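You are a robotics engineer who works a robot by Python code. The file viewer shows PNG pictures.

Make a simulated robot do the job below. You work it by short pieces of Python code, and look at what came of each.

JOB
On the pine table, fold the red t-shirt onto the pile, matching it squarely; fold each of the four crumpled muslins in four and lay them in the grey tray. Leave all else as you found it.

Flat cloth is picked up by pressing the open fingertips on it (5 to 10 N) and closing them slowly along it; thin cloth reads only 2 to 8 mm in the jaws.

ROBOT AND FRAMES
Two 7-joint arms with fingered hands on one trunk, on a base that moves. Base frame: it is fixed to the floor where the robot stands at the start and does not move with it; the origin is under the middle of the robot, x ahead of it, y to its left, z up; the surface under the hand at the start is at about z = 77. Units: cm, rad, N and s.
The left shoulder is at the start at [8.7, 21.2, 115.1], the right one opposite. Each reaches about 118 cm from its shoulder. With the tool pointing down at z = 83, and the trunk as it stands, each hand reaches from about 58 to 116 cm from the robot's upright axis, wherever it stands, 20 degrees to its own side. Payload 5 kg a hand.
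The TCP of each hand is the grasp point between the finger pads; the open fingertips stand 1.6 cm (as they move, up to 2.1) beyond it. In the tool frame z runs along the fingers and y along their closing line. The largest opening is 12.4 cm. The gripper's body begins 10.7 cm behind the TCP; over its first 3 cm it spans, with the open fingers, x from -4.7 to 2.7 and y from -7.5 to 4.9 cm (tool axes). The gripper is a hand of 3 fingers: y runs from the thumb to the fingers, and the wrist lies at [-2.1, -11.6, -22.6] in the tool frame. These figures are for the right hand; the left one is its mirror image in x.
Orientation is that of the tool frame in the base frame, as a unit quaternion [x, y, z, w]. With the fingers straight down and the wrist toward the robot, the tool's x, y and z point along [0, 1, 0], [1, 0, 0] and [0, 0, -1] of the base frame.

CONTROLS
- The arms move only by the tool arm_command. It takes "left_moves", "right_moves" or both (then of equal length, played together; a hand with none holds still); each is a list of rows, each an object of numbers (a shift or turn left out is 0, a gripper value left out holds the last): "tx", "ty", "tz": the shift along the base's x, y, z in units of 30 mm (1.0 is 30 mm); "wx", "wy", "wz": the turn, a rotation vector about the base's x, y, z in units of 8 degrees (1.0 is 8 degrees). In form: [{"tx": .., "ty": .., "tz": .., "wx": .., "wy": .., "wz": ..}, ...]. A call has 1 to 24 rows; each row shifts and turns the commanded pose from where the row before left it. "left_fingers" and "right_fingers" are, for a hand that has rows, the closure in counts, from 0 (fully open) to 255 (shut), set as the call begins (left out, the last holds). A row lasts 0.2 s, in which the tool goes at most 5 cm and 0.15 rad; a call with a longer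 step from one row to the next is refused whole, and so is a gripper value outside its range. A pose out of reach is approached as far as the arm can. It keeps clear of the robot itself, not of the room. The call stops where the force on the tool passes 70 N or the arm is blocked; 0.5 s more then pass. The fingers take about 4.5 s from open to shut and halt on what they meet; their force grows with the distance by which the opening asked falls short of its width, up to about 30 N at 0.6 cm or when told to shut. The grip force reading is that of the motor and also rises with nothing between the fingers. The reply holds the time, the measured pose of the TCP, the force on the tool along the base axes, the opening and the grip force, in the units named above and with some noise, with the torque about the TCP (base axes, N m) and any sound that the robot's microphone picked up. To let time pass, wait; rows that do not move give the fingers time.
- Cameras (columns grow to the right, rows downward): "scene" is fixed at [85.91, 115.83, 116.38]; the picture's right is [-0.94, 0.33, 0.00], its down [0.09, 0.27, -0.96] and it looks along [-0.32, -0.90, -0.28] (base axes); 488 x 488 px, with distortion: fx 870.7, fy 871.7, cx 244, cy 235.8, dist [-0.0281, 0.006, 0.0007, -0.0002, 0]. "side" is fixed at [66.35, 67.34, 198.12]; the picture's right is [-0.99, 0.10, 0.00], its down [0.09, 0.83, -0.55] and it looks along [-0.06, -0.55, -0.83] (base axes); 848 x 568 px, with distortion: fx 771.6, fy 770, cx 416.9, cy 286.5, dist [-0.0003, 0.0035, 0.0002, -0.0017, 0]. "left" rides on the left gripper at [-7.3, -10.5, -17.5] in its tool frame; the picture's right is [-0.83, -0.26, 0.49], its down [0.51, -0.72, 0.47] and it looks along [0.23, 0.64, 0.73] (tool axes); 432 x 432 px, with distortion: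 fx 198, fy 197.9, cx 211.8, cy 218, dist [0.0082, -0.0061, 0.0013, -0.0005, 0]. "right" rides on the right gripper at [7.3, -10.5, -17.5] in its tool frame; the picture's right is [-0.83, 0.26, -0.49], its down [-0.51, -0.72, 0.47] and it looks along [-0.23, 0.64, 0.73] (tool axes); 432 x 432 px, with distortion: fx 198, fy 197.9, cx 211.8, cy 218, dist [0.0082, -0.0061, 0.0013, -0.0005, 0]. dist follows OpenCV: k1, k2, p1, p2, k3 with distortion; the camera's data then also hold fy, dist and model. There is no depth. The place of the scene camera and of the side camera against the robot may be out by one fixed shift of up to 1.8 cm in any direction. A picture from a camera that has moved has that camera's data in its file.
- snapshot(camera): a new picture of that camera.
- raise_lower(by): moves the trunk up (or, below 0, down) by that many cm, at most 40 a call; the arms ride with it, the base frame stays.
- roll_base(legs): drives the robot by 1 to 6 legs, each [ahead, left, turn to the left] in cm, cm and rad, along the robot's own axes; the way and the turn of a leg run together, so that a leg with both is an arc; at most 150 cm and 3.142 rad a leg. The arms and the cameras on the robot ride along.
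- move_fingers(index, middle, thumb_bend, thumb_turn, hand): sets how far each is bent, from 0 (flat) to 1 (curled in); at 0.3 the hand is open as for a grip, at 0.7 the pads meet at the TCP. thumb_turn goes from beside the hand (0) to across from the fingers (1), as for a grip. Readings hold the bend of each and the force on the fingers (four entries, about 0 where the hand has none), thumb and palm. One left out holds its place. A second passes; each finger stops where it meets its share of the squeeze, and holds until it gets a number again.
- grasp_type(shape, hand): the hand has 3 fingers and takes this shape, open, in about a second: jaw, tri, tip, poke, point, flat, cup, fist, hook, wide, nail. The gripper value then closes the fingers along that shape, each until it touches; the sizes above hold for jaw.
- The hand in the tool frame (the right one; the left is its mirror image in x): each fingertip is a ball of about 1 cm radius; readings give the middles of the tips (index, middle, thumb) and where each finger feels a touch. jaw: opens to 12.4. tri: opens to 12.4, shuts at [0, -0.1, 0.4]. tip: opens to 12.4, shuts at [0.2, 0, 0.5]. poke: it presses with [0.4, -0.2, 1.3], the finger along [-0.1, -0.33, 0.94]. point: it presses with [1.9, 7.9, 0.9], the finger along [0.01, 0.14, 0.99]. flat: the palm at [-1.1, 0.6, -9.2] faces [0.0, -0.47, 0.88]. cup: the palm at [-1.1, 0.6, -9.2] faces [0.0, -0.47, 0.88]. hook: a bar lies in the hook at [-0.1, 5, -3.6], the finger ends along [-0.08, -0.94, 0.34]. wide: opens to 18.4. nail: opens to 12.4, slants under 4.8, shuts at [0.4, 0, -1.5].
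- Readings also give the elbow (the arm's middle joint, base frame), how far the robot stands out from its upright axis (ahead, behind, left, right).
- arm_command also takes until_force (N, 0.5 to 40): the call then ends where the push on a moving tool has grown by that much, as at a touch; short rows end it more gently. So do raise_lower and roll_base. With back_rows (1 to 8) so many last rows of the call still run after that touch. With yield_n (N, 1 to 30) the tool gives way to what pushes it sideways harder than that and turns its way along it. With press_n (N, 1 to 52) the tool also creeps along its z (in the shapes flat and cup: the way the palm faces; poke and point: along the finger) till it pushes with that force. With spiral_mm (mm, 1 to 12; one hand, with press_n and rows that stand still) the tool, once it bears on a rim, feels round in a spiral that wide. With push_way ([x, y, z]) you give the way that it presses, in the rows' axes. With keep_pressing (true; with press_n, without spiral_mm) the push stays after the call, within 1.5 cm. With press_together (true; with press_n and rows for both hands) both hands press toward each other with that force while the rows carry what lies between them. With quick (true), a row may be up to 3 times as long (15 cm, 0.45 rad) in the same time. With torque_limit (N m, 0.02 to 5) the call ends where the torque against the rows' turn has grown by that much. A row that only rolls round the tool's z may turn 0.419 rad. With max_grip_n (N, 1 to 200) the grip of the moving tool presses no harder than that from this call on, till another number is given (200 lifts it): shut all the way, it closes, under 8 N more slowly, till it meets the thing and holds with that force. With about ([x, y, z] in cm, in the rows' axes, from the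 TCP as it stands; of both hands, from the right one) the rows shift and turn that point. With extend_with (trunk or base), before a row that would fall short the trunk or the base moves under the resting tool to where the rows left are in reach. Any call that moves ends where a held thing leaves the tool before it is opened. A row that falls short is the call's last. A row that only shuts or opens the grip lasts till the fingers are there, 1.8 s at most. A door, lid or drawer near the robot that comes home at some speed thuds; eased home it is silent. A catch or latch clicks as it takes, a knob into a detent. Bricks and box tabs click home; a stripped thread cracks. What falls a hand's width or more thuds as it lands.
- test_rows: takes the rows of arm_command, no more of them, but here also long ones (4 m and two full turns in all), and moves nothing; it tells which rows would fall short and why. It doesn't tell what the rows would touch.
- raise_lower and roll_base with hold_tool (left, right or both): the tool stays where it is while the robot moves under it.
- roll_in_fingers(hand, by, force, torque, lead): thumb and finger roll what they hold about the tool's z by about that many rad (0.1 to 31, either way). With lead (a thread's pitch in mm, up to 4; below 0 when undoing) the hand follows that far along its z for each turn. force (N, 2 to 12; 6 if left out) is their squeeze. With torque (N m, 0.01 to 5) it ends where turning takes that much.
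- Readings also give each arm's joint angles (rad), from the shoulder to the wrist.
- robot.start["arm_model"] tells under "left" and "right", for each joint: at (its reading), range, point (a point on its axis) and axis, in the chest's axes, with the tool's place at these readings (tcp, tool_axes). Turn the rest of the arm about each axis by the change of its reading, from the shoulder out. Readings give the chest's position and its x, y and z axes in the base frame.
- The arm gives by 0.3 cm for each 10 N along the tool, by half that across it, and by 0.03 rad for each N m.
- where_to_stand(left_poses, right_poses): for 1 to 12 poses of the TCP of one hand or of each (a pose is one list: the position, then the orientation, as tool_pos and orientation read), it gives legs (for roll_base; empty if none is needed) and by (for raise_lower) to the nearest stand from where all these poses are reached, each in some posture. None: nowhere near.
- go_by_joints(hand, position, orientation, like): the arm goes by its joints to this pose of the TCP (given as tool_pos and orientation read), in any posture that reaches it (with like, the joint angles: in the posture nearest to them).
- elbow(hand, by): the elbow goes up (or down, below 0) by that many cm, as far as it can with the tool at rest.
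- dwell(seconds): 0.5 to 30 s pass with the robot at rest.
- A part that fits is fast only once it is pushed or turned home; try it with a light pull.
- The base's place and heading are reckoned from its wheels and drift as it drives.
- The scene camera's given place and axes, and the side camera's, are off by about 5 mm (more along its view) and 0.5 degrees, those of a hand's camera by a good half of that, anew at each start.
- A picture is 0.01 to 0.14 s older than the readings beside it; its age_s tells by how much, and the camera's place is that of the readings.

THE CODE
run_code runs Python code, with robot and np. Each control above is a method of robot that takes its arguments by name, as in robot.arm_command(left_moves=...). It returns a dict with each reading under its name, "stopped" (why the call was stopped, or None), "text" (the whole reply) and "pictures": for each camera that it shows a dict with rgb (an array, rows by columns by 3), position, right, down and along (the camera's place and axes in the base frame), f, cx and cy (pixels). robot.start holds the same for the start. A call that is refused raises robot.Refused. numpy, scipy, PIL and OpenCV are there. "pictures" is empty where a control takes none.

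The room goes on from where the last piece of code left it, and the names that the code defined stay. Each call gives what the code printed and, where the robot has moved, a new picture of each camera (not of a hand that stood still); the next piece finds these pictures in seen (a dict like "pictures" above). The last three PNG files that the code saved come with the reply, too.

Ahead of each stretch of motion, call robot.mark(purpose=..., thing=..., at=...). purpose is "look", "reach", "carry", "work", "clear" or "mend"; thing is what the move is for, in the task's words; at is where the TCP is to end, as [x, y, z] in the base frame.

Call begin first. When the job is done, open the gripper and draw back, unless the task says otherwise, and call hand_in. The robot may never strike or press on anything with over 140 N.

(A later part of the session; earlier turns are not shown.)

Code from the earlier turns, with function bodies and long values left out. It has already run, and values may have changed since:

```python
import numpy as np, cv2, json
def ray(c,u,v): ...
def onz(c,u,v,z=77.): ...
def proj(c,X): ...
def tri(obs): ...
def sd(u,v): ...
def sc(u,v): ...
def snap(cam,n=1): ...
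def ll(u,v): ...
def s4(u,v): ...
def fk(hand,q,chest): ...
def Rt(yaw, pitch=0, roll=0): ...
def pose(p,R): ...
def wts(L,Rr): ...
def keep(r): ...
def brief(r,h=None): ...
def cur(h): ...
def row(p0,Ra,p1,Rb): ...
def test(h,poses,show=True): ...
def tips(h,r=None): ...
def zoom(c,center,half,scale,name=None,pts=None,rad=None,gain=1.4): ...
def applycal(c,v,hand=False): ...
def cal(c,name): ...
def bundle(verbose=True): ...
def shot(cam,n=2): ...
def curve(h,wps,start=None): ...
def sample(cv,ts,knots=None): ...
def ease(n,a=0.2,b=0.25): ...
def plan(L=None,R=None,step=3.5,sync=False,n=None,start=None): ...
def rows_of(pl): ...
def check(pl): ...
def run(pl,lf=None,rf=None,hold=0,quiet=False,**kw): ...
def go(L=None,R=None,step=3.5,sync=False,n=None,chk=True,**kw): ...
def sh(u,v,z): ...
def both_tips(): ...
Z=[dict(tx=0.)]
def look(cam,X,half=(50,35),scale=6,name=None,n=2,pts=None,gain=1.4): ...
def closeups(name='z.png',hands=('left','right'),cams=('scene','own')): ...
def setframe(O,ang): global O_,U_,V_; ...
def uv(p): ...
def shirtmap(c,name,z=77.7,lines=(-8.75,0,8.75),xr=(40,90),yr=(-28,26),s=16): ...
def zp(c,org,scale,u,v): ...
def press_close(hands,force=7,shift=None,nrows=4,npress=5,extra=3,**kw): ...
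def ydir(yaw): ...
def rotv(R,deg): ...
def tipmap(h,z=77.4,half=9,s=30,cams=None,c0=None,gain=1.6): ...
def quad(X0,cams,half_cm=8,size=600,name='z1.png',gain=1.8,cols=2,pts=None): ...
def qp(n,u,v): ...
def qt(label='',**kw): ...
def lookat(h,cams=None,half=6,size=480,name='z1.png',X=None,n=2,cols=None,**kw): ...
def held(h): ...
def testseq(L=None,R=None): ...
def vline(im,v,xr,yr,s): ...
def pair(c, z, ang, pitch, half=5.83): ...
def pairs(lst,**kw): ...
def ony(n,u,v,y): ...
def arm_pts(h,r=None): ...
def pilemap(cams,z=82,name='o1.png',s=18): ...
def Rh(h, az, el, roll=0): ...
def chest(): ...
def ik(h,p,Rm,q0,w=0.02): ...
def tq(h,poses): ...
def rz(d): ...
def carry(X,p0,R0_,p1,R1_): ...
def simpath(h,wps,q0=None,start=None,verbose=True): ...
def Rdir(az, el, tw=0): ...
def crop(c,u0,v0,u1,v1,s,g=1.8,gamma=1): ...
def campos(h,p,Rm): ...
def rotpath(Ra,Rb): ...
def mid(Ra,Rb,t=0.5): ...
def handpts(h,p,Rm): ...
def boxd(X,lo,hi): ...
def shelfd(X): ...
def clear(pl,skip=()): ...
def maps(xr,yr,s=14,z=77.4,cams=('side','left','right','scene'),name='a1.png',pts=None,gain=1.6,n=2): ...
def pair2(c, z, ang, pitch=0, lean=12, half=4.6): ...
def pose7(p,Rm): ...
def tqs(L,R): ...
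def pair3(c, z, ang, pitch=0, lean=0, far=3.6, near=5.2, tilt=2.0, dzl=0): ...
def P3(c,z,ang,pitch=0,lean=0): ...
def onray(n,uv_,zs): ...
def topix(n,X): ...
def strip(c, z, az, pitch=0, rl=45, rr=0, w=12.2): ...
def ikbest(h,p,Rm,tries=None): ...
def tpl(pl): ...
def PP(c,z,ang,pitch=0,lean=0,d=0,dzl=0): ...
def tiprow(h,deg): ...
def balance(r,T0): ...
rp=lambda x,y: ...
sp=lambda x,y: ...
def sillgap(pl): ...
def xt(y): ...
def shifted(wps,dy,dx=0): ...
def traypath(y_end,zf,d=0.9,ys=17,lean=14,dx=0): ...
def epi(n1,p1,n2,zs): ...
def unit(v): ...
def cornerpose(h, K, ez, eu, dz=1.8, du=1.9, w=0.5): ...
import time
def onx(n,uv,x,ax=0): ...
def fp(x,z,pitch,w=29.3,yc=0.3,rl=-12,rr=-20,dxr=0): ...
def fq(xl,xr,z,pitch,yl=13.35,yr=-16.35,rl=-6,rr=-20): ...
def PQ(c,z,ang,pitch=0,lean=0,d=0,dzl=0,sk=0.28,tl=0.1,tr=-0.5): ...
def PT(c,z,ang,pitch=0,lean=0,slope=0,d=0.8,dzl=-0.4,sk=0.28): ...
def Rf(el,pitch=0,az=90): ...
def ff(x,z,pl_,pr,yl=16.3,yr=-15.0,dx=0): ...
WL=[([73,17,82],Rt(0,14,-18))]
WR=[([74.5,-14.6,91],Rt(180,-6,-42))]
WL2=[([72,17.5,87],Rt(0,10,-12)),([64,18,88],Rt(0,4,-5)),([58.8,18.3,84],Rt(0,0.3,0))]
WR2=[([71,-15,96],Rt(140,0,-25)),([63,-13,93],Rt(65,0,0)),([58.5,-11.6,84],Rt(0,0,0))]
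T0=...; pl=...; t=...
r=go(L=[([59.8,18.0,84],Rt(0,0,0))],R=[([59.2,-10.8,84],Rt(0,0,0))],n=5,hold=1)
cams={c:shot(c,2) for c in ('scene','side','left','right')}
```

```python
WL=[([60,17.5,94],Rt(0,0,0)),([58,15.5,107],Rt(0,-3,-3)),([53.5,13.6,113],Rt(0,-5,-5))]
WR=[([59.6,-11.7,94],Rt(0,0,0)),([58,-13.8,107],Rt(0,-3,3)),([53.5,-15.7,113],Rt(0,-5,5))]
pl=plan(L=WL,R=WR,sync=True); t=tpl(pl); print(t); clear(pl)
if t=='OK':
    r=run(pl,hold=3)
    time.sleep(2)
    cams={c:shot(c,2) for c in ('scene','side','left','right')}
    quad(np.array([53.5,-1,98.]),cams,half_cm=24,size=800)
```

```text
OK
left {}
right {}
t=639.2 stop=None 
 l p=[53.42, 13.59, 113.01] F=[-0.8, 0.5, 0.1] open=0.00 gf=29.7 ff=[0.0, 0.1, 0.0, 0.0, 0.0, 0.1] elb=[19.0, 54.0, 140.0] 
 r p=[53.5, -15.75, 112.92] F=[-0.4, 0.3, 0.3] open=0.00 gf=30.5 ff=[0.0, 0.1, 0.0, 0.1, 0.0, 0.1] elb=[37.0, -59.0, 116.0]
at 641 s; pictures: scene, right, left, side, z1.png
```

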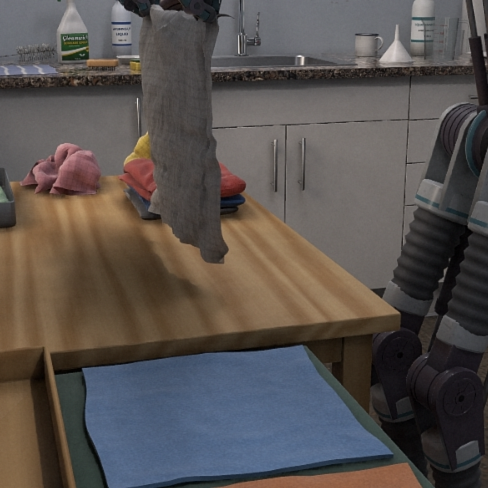

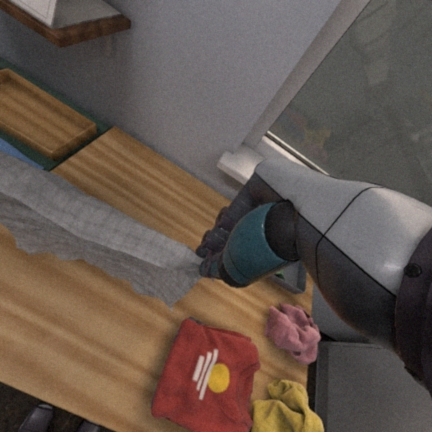

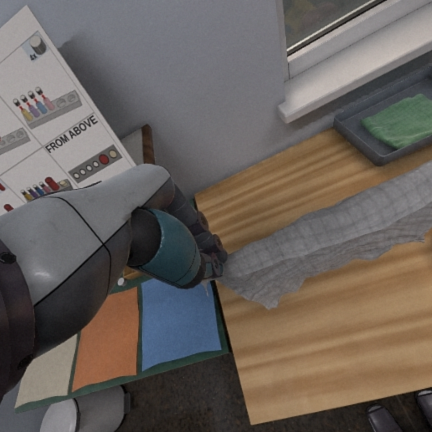

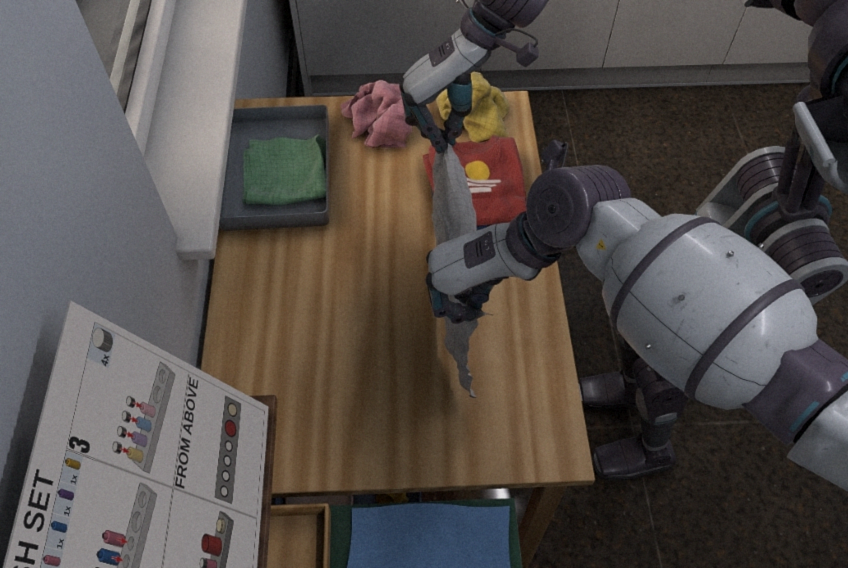

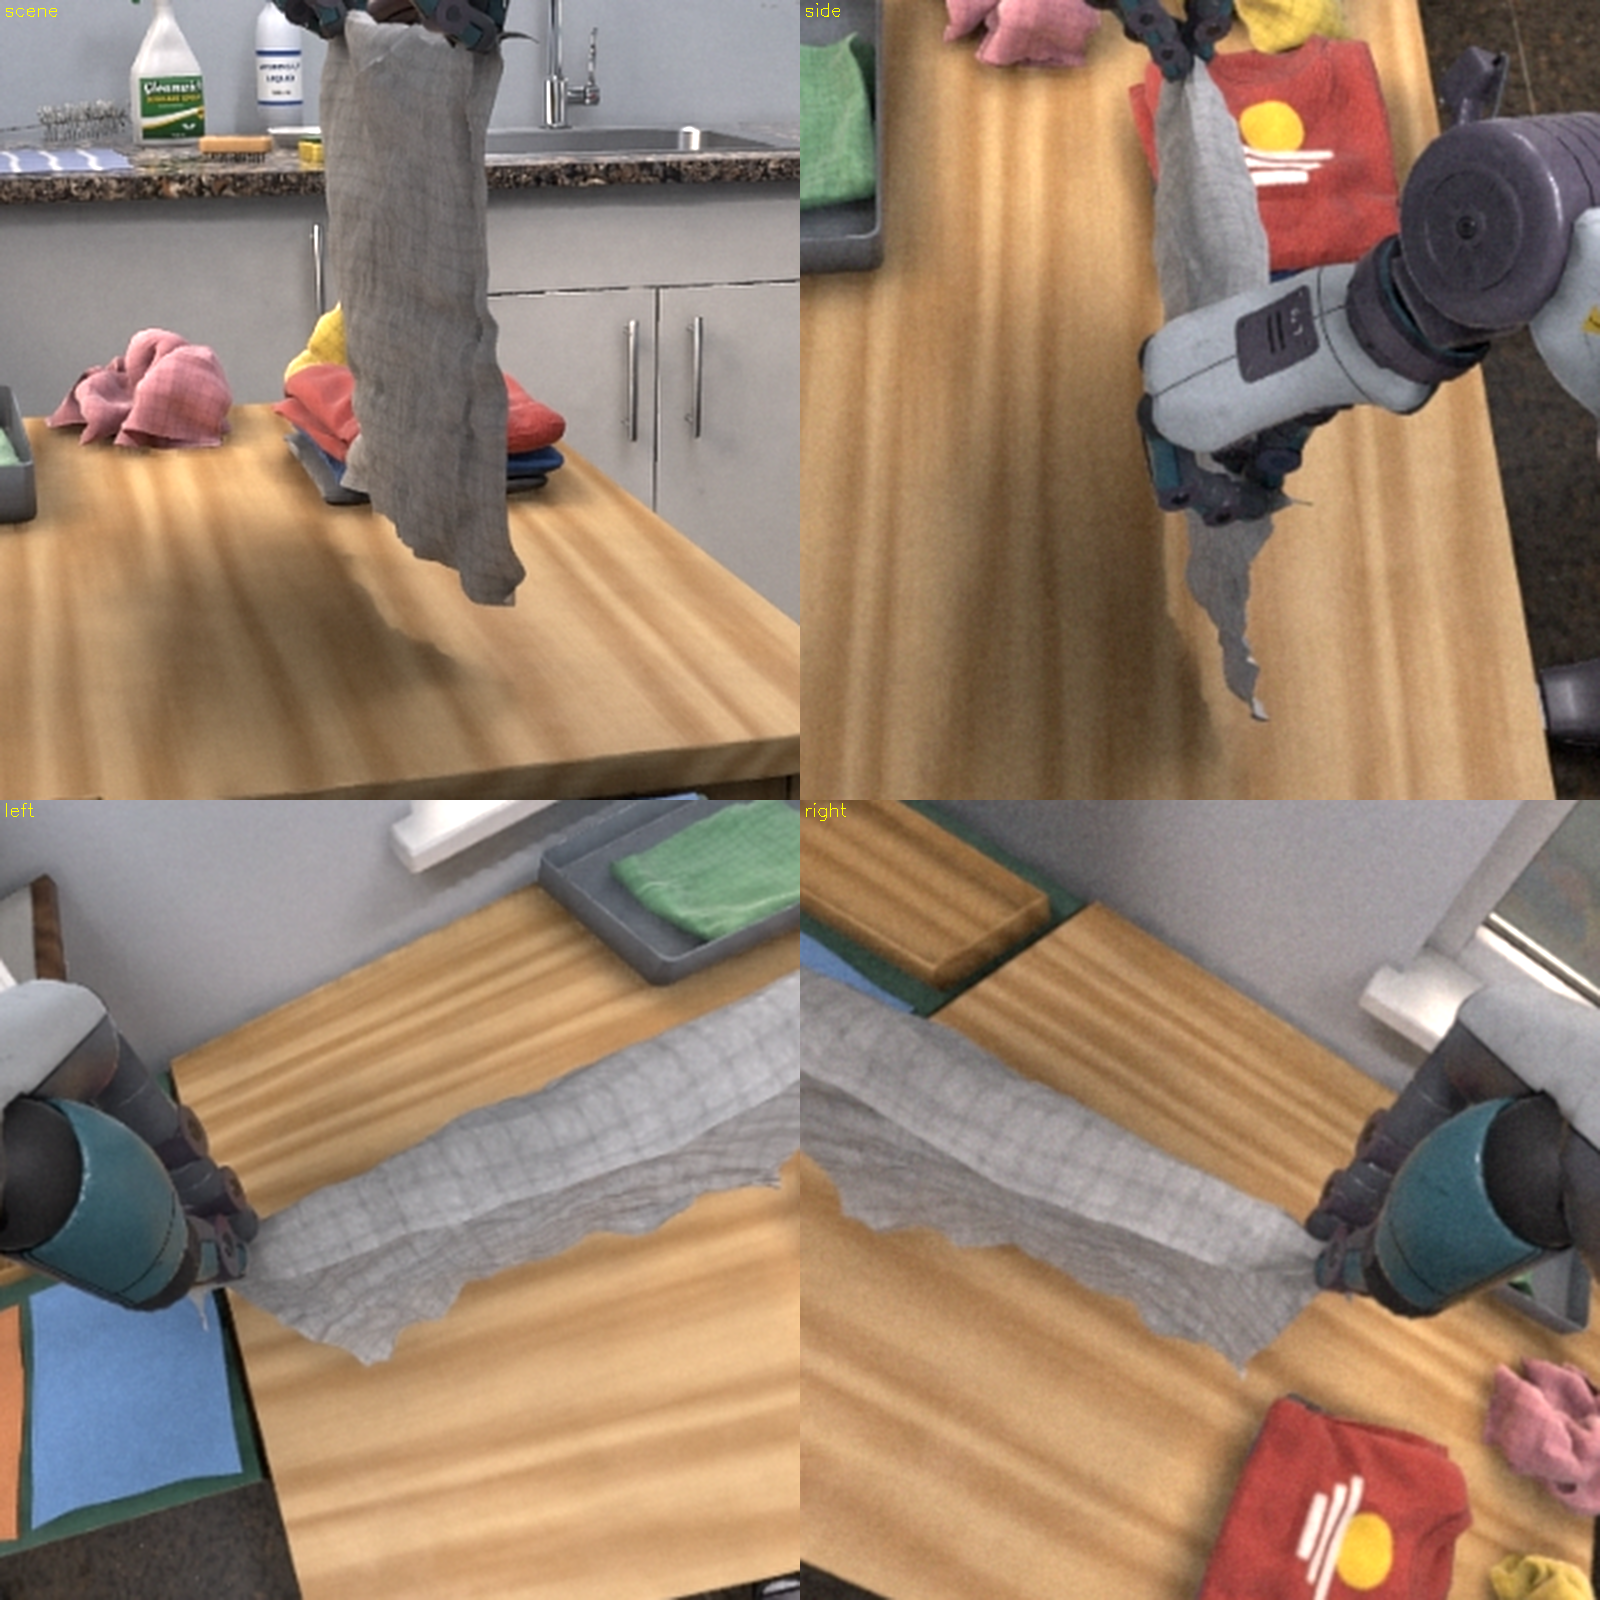

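```python
kw=dict(w=29.3,yc=-1,rl=-5,rr=5)
S=[fp(55.5,108.8,-3,**kw),fp(60.5,105.8,0,**kw),fp(66.8,100.0,0,**kw),fp(72.8,91.2,5,**kw)]
pl=plan(L=[s[0] for s in S],R=[s[1] for s in S],sync=True,step=2.6); print(tpl(pl)); clear(pl)
r=run(pl,hold=1)
maps((42,82),(-24,22),s=18,cams=('side','left','right','scene'))
```

```text
OK
left {'shelf': (5.1, 'knuckle', 13)}
right {}
t=644.4 stop=None 
 l p=[72.83, 13.6, 91.17] F=[-0.8, 0.3, 0.5] open=0.00 gf=29.9 ff=[0.0, 0.0, 0.0, 0.0, 0.0, 0.1] elb=[32.0, 47.0, 132.0] 
 r p=[72.73, -15.59, 91.23] F=[-0.5, 0.3, 0.5] open=0.00 gf=29.4 ff=[0.0, 0.1, 0.0, 0.0, 0.1, 0.0] elb=[35.0, -56.0, 110.0]
at 645 s; pictures: scene, right, left, side, a1.png
```

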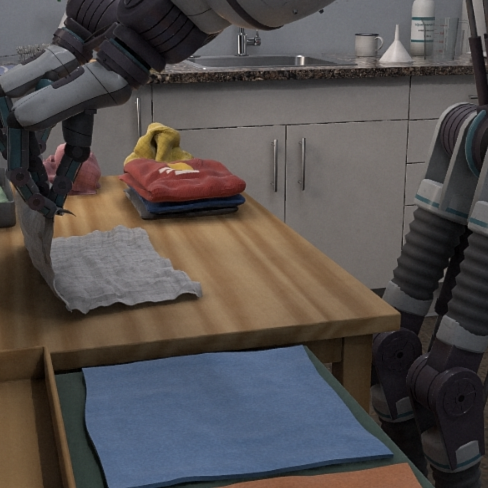

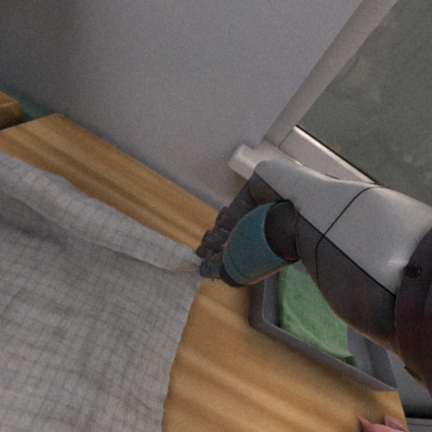

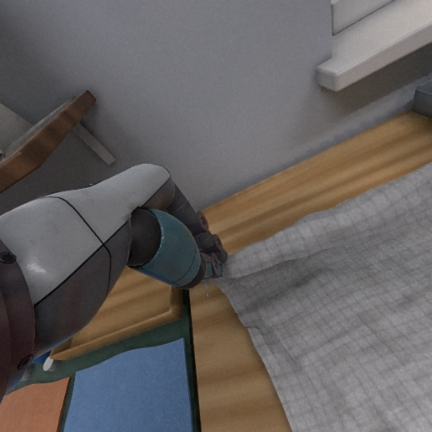

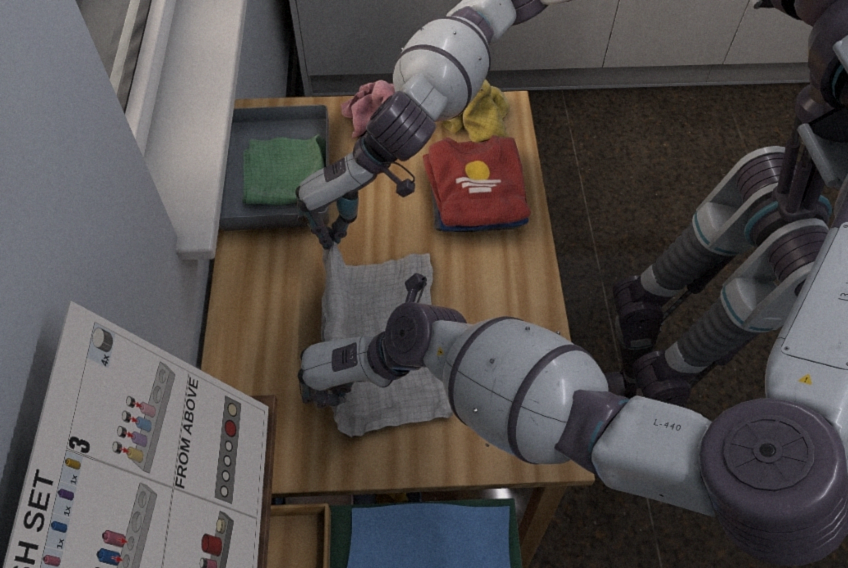

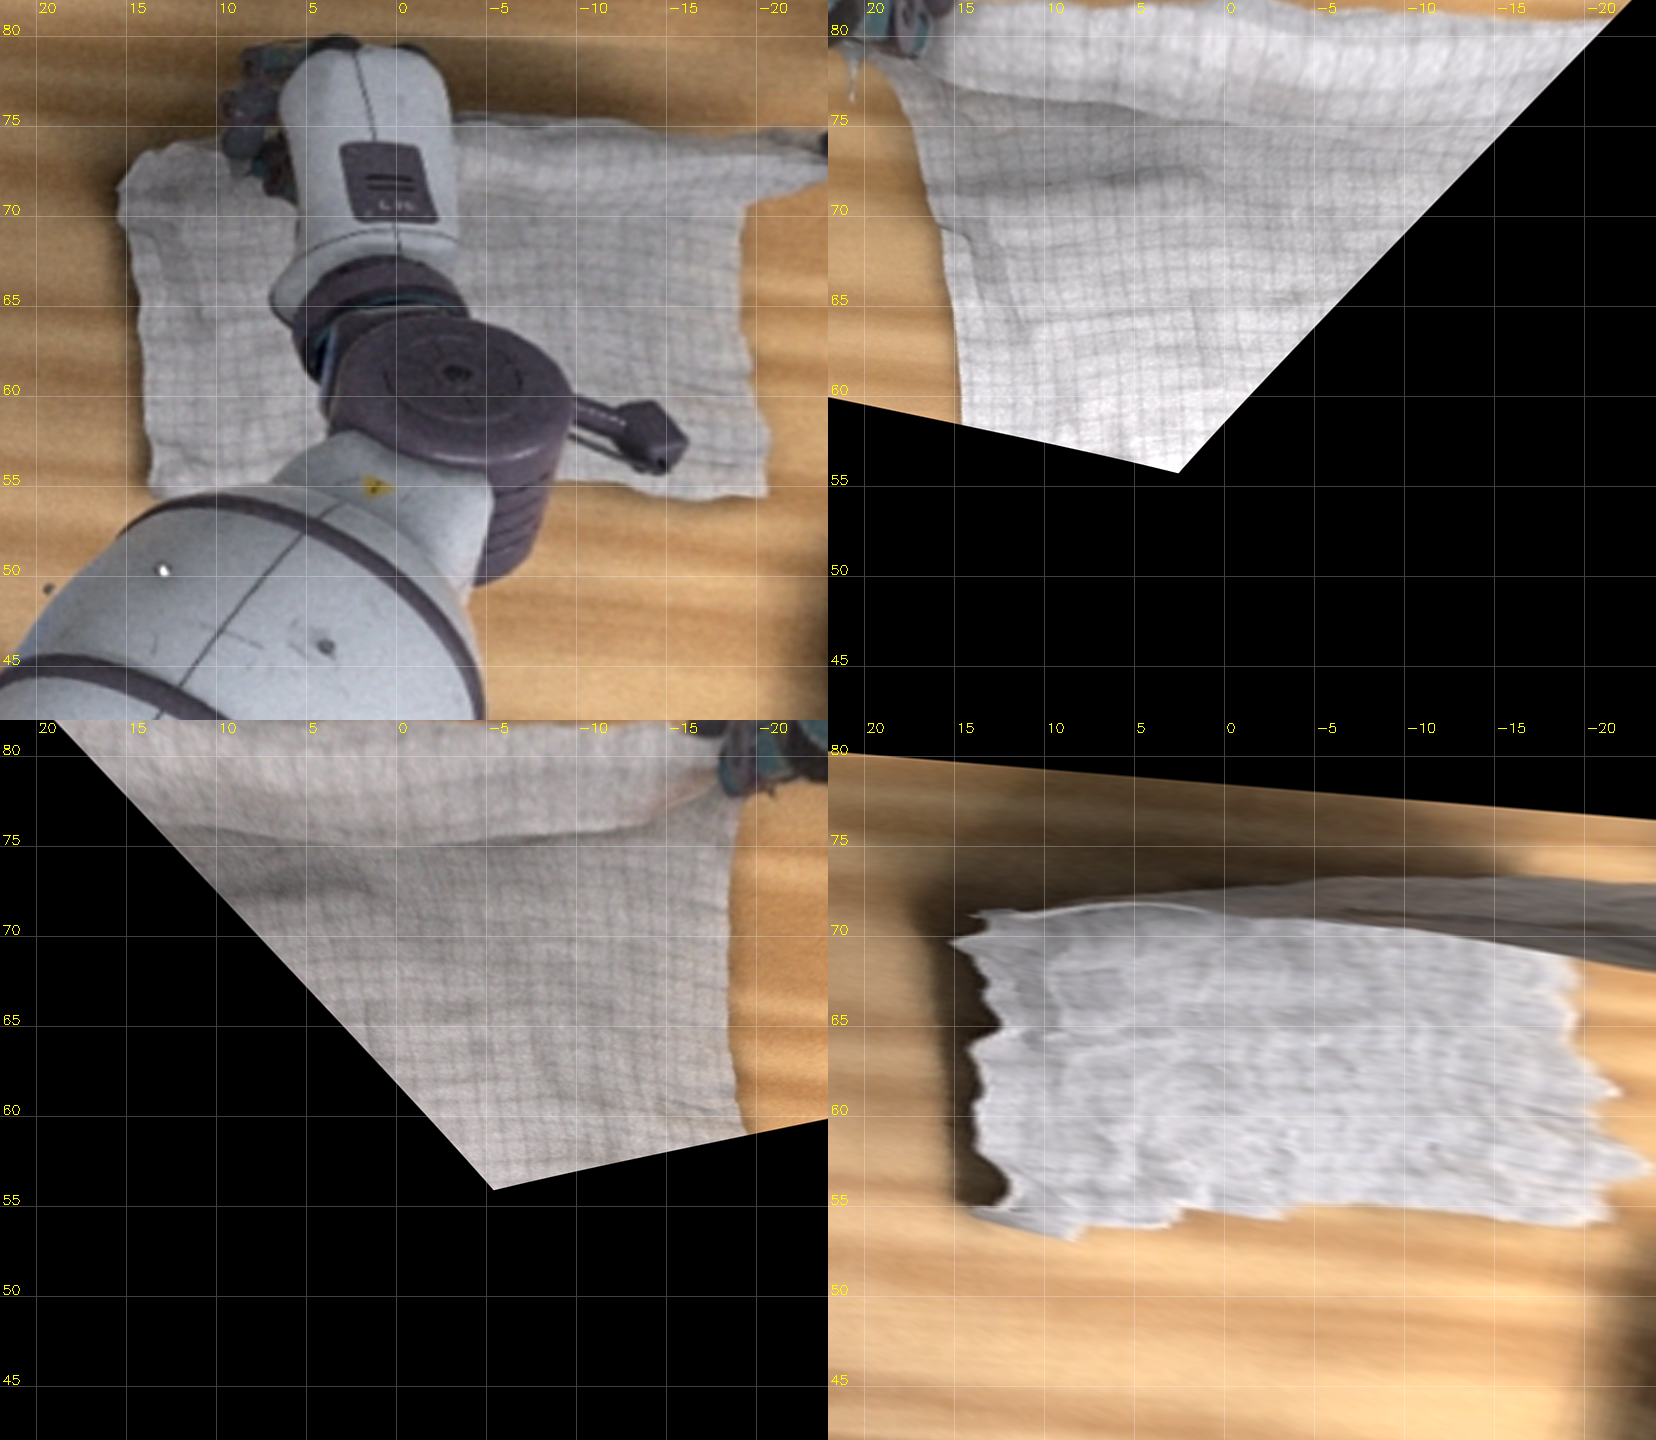

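```python
S=[fq(69.2,69.4,89.5,10,13.2,-16.1,rl=-4,rr=3),fq(63.5,63.8,85.3,18,12.5,-16.8,rl=-3,rr=0),fq(58.7,59.0,81,22,11.9,-17.4,rl=-2,rr=-2)]
pl=plan(L=[s[0] for s in S],R=[s[1] for s in S],sync=True,step=2.4); t=tpl(pl); print(t); clear(pl)
if t=='OK':
    r=run(pl,hold=1)
    maps((42,82),(-24,22),s=18,cams=('side','left','right','scene'),z=78)
```

```text
OK
left {'shelf': (5.4, 'knuckle', 0), 'table': (5.8, 'thumb', 9)}
right {'table': (5.8, 'thumb', 9), 'pile': (3.8, 'body', 9)}
t=646.9 stop=None 
 l p=[58.73, 11.94, 80.96] F=[-0.8, 0.3, 0.4] open=0.00 gf=30.2 ff=[0.0, 0.0, 0.1, 0.1, 0.1, 0.0] elb=[25.0, 49.0, 122.0] 
 r p=[59.08, -17.39, 81.02] F=[-0.4, 0.6, 0.3] open=0.00 gf=29.7 ff=[0.0, 0.0, 0.1, 0.0, 0.1, 0.0] elb=[24.0, -60.0, 103.0]
at 647 s; pictures: scene, right, left, side, a1.png
```

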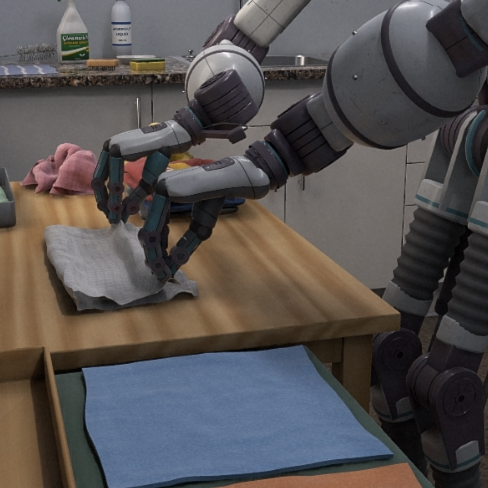

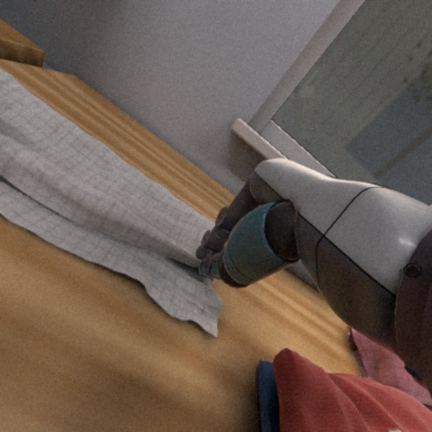

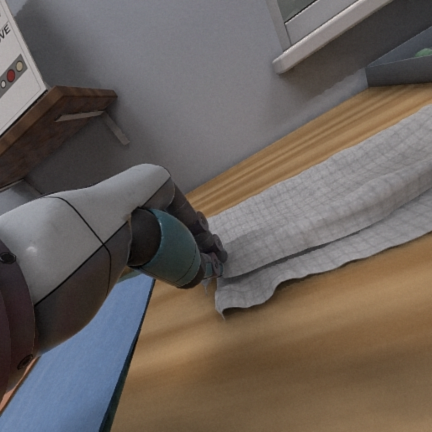

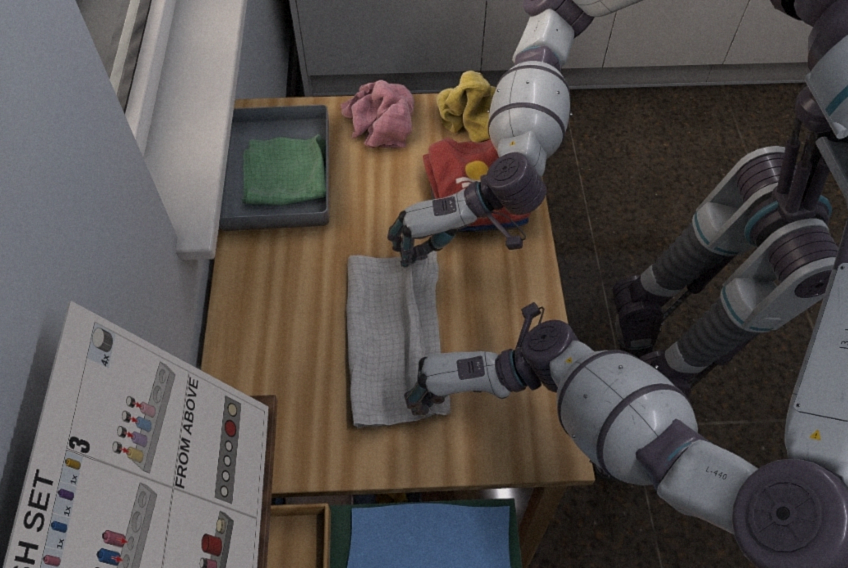

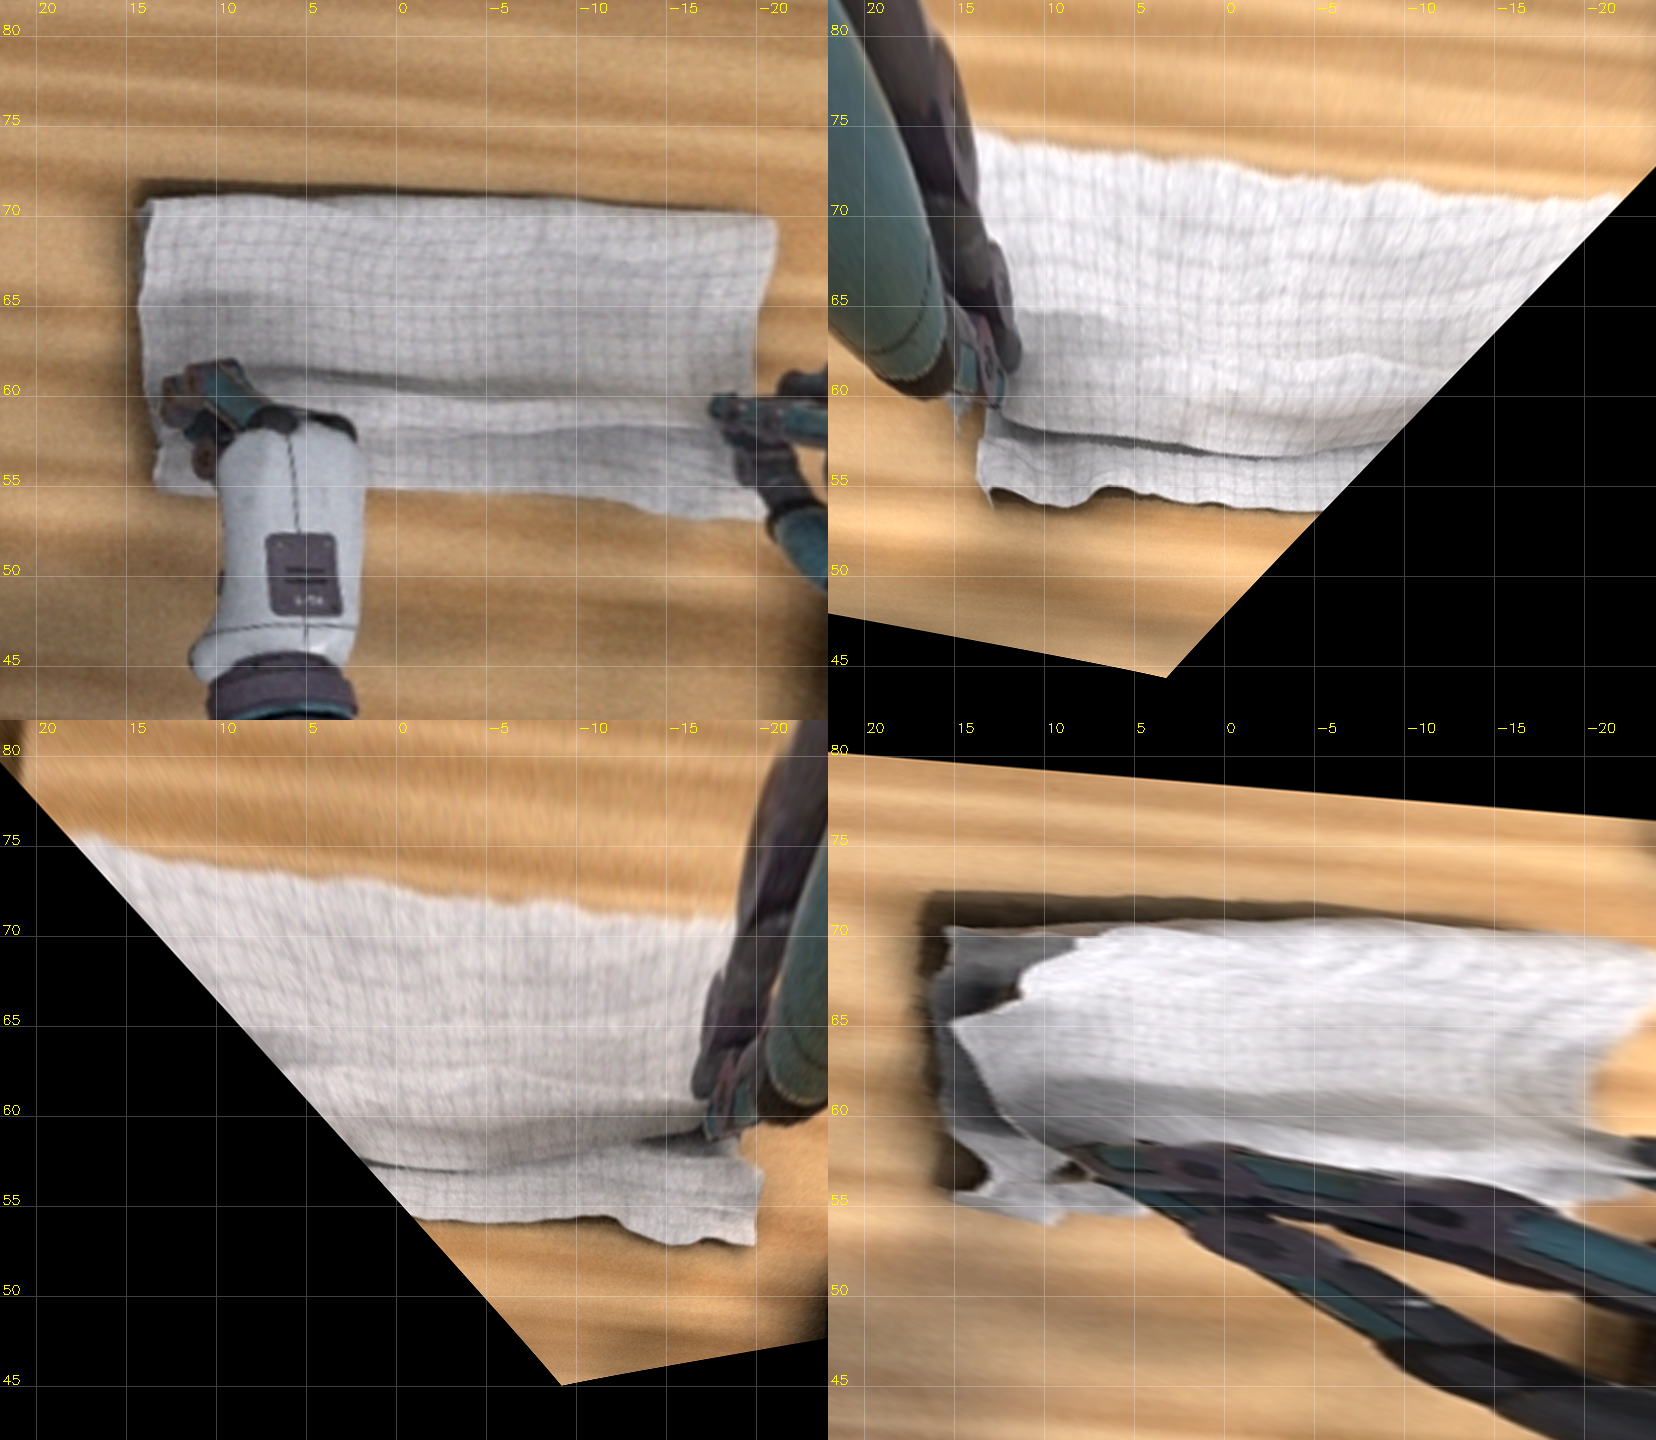

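```python
S=[fq(57.9,57.7,80.8,24,11.6,-17.7,rl=-2,rr=-2)]
r=go(L=[s[0] for s in S],R=[s[1] for s in S],n=2,quiet=True)
robot.mark(purpose='clear',thing='white muslin',at=[55,11.6,86])
r=keep(robot.arm_command(left_moves=Z*2,right_moves=Z*2,left_fingers=180,right_fingers=180)); brief(r)
S=[fq(56.9,56.8,82.6,22,11.6,-17.5,rl=-2,rr=-2),fq(56,56.4,86,14,11.6,-17,rl=0,rr=0)]
r=go(L=[s[0] for s in S],R=[s[1] for s in S],sync=True,step=2,hold=2)
time.sleep(1)
maps((42,82),(-24,22),s=18,cams=('side','left','right','scene'),z=78)
```

```text
t=649.3 stop=None 
 l p=[57.87, 11.59, 80.88] F=[-0.8, 0.7, 0.5] open=3.43 gf=0.0 ff=[0.0, 0.0, 0.0, 0.0, 0.0, 0.1] elb=[25.0, 49.0, 121.0] 
 r p=[57.66, -17.74, 80.84] F=[-0.5, 0.3, 0.6] open=3.80 gf=0.1 ff=[0.0, 0.0, 0.0, 0.0, 0.0, 0.0] elb=[23.0, -60.0, 102.0]
t=650.7 stop=None 
 l p=[56.04, 11.64, 86.02] F=[-0.7, 0.5, 0.5] open=3.46 gf=0.1 ff=[0.1, 0.0, 0.0, 0.0, 0.0, 0.0] elb=[24.0, 50.0, 125.0] 
 r p=[56.36, -17.0, 85.92] F=[-0.7, 0.2, 0.3] open=3.80 gf=0.0 ff=[0.1, 0.0, 0.0, 0.1, 0.0, 0.0] elb=[25.0, -61.0, 104.0]
at 651 s; pictures: scene, right, left, side, a1.png
```

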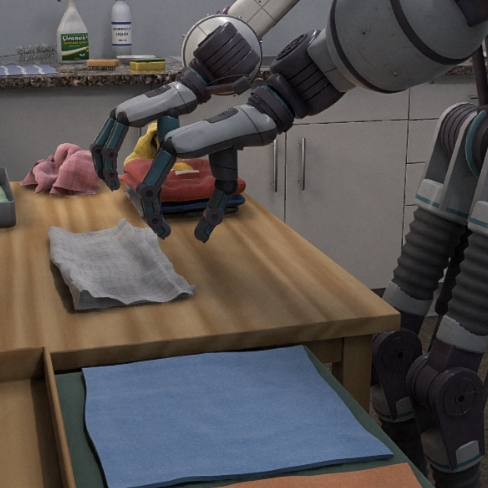

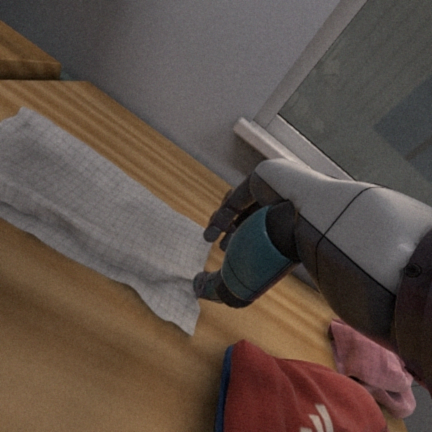

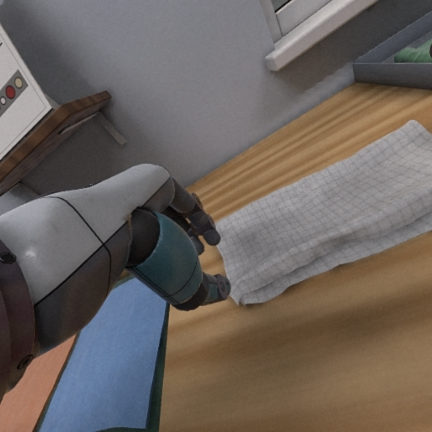

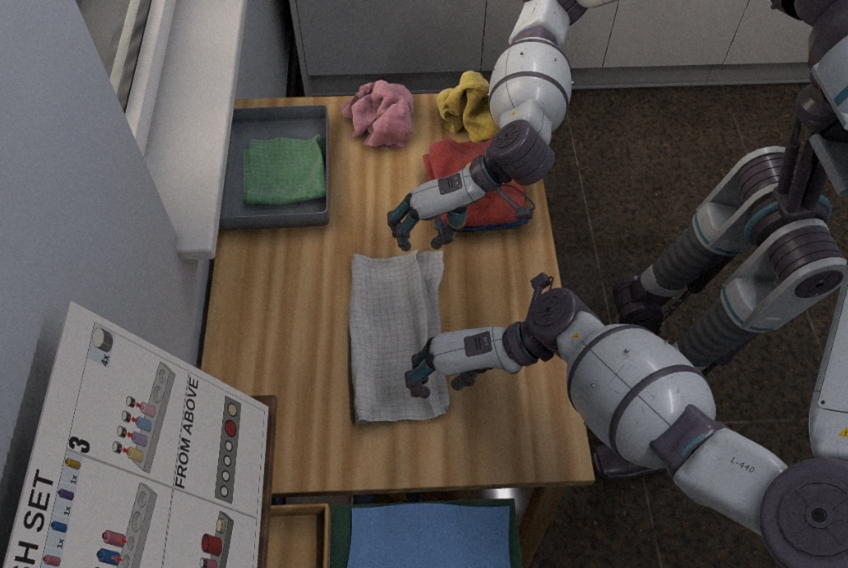

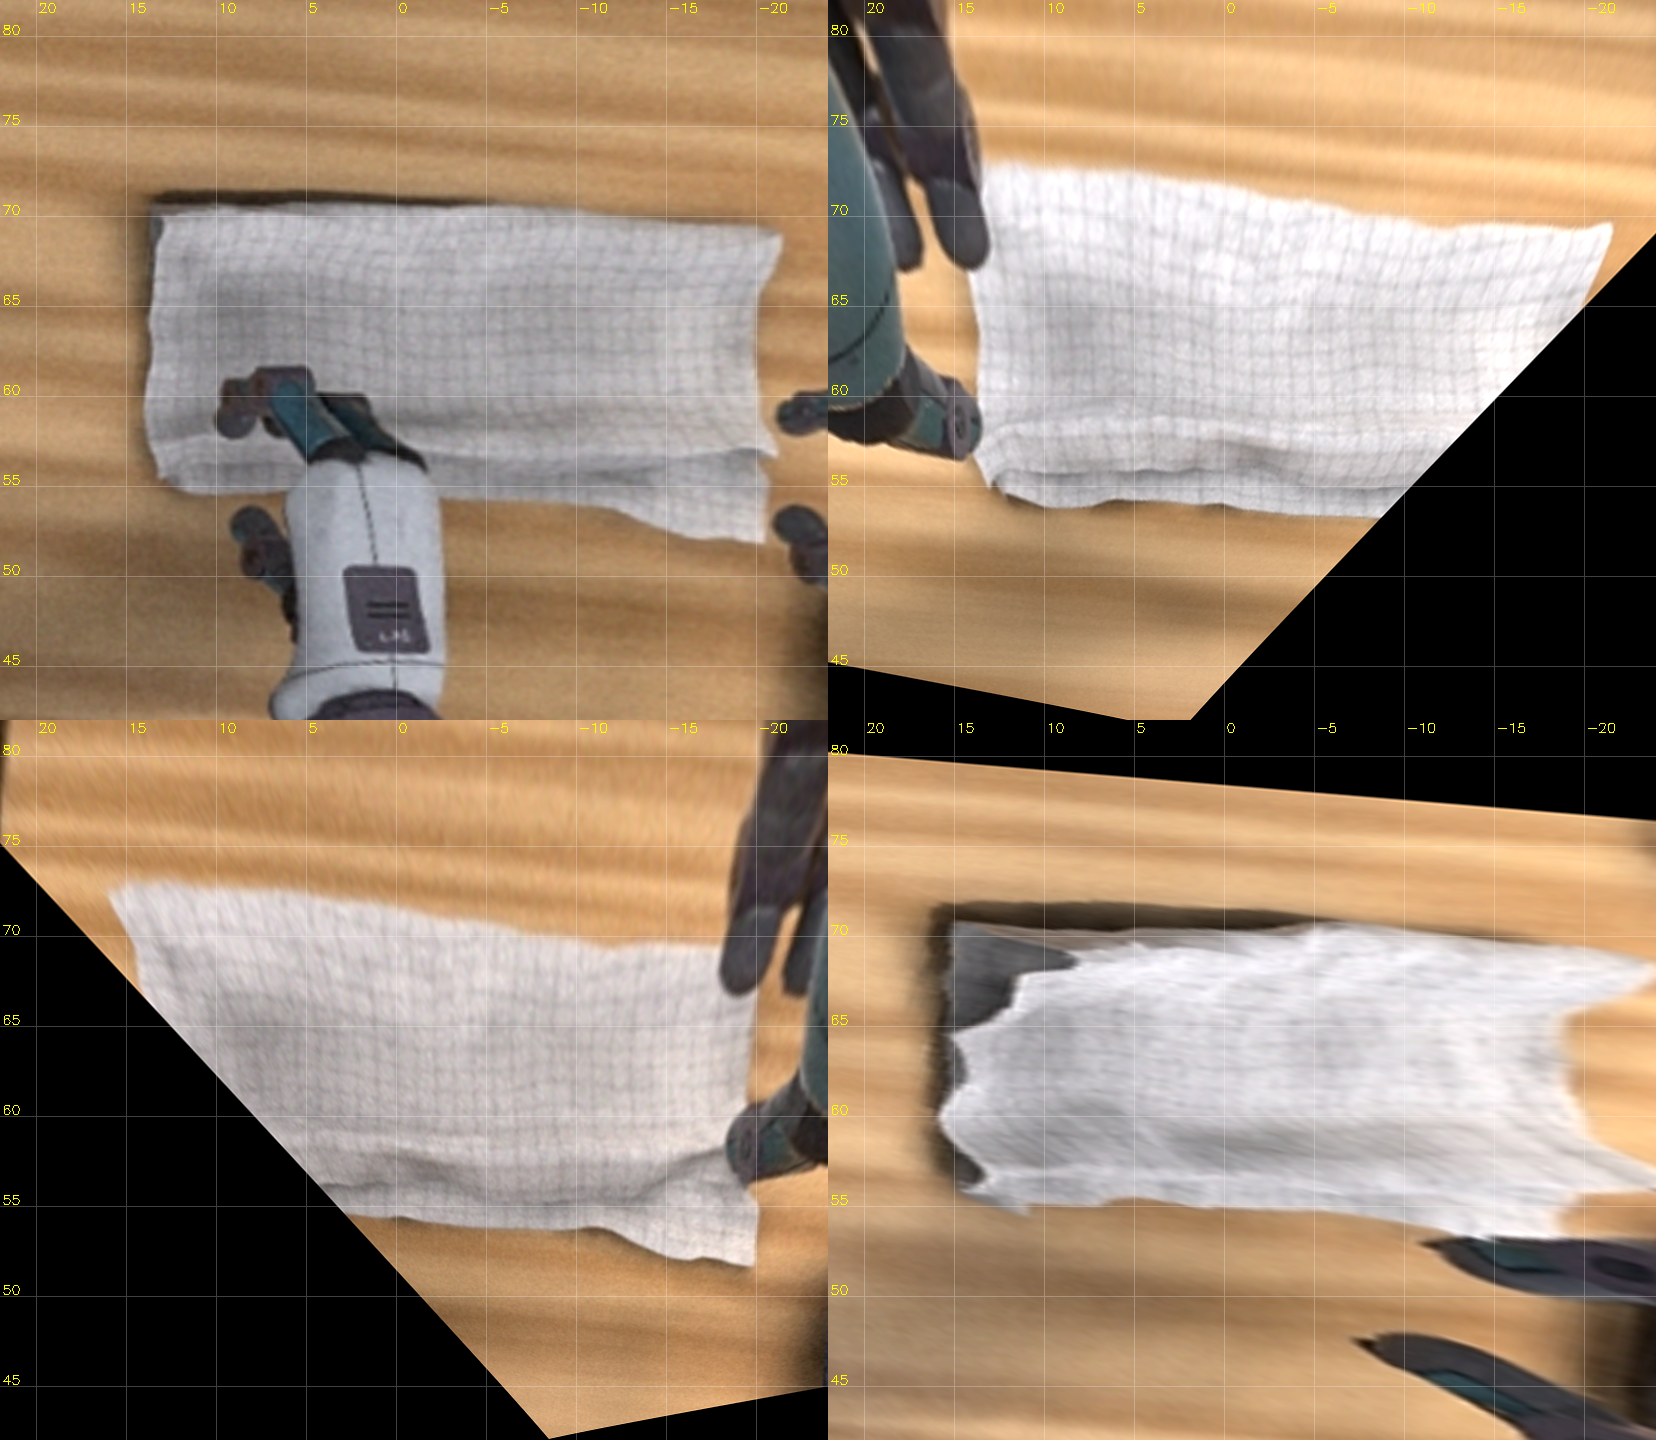

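```python
cen=(61.45,-3.45); ang=-0.7; d0=-1.3
robot.mark(purpose='reach',thing='white muslin middle line',at=[56.3,-3.7,79.2])
kwq=dict(tl=0.5,tr=-0.1)
a1=PQ(cen,85,ang,d=d0-2,**kwq); a2=PQ(cen,82,ang,dzl=-0.2,d=d0,**kwq)
WL=[([54.5,6,88],Rt(-50,6,0)),(a1[0][0]+[0,1,0],a1[0][1]),a2[0]]
WR=[([63,-13,89],Rt(50,6,0)),(a1[1][0]+[0,-1,0],a1[1][1]),a2[1]]
pl=plan(L=WL,R=WR,sync=True); t=tpl(pl); print(t); clear(pl)
if t=='OK':
    r=run(pl,lf=132,rf=132,hold=3)
    T0=[np.array(r[h+'_torque']) for h in ('left','right')]
    maps((46,78),(-24,16),s=20,cams=('side','left','right','scene'),z=78,pts=np.array([[*tips(h)[i][:2],78] for h in ('left','right') for i in range(3)]))
```

```text
OK
left {}
right {'pile': (6.7, 'thumb', 0)}
t=657.1 stop=None 
 l p=[56.27, -3.72, 81.71] F=[-0.7, 0.6, 0.5] open=5.61 gf=0.0 ff=[0.0, 0.1, 0.0, 0.0, 0.0, 0.0] elb=[30.0, 41.0, 113.0] 
 r p=[66.33, -3.27, 82.04] F=[-0.3, 0.3, 0.5] open=5.87 gf=0.0 ff=[0.1, 0.1, 0.0, 0.0, 0.0, 0.0] elb=[43.0, -49.0, 117.0]
at 657 s; pictures: scene, right, left, side, a1.png
```

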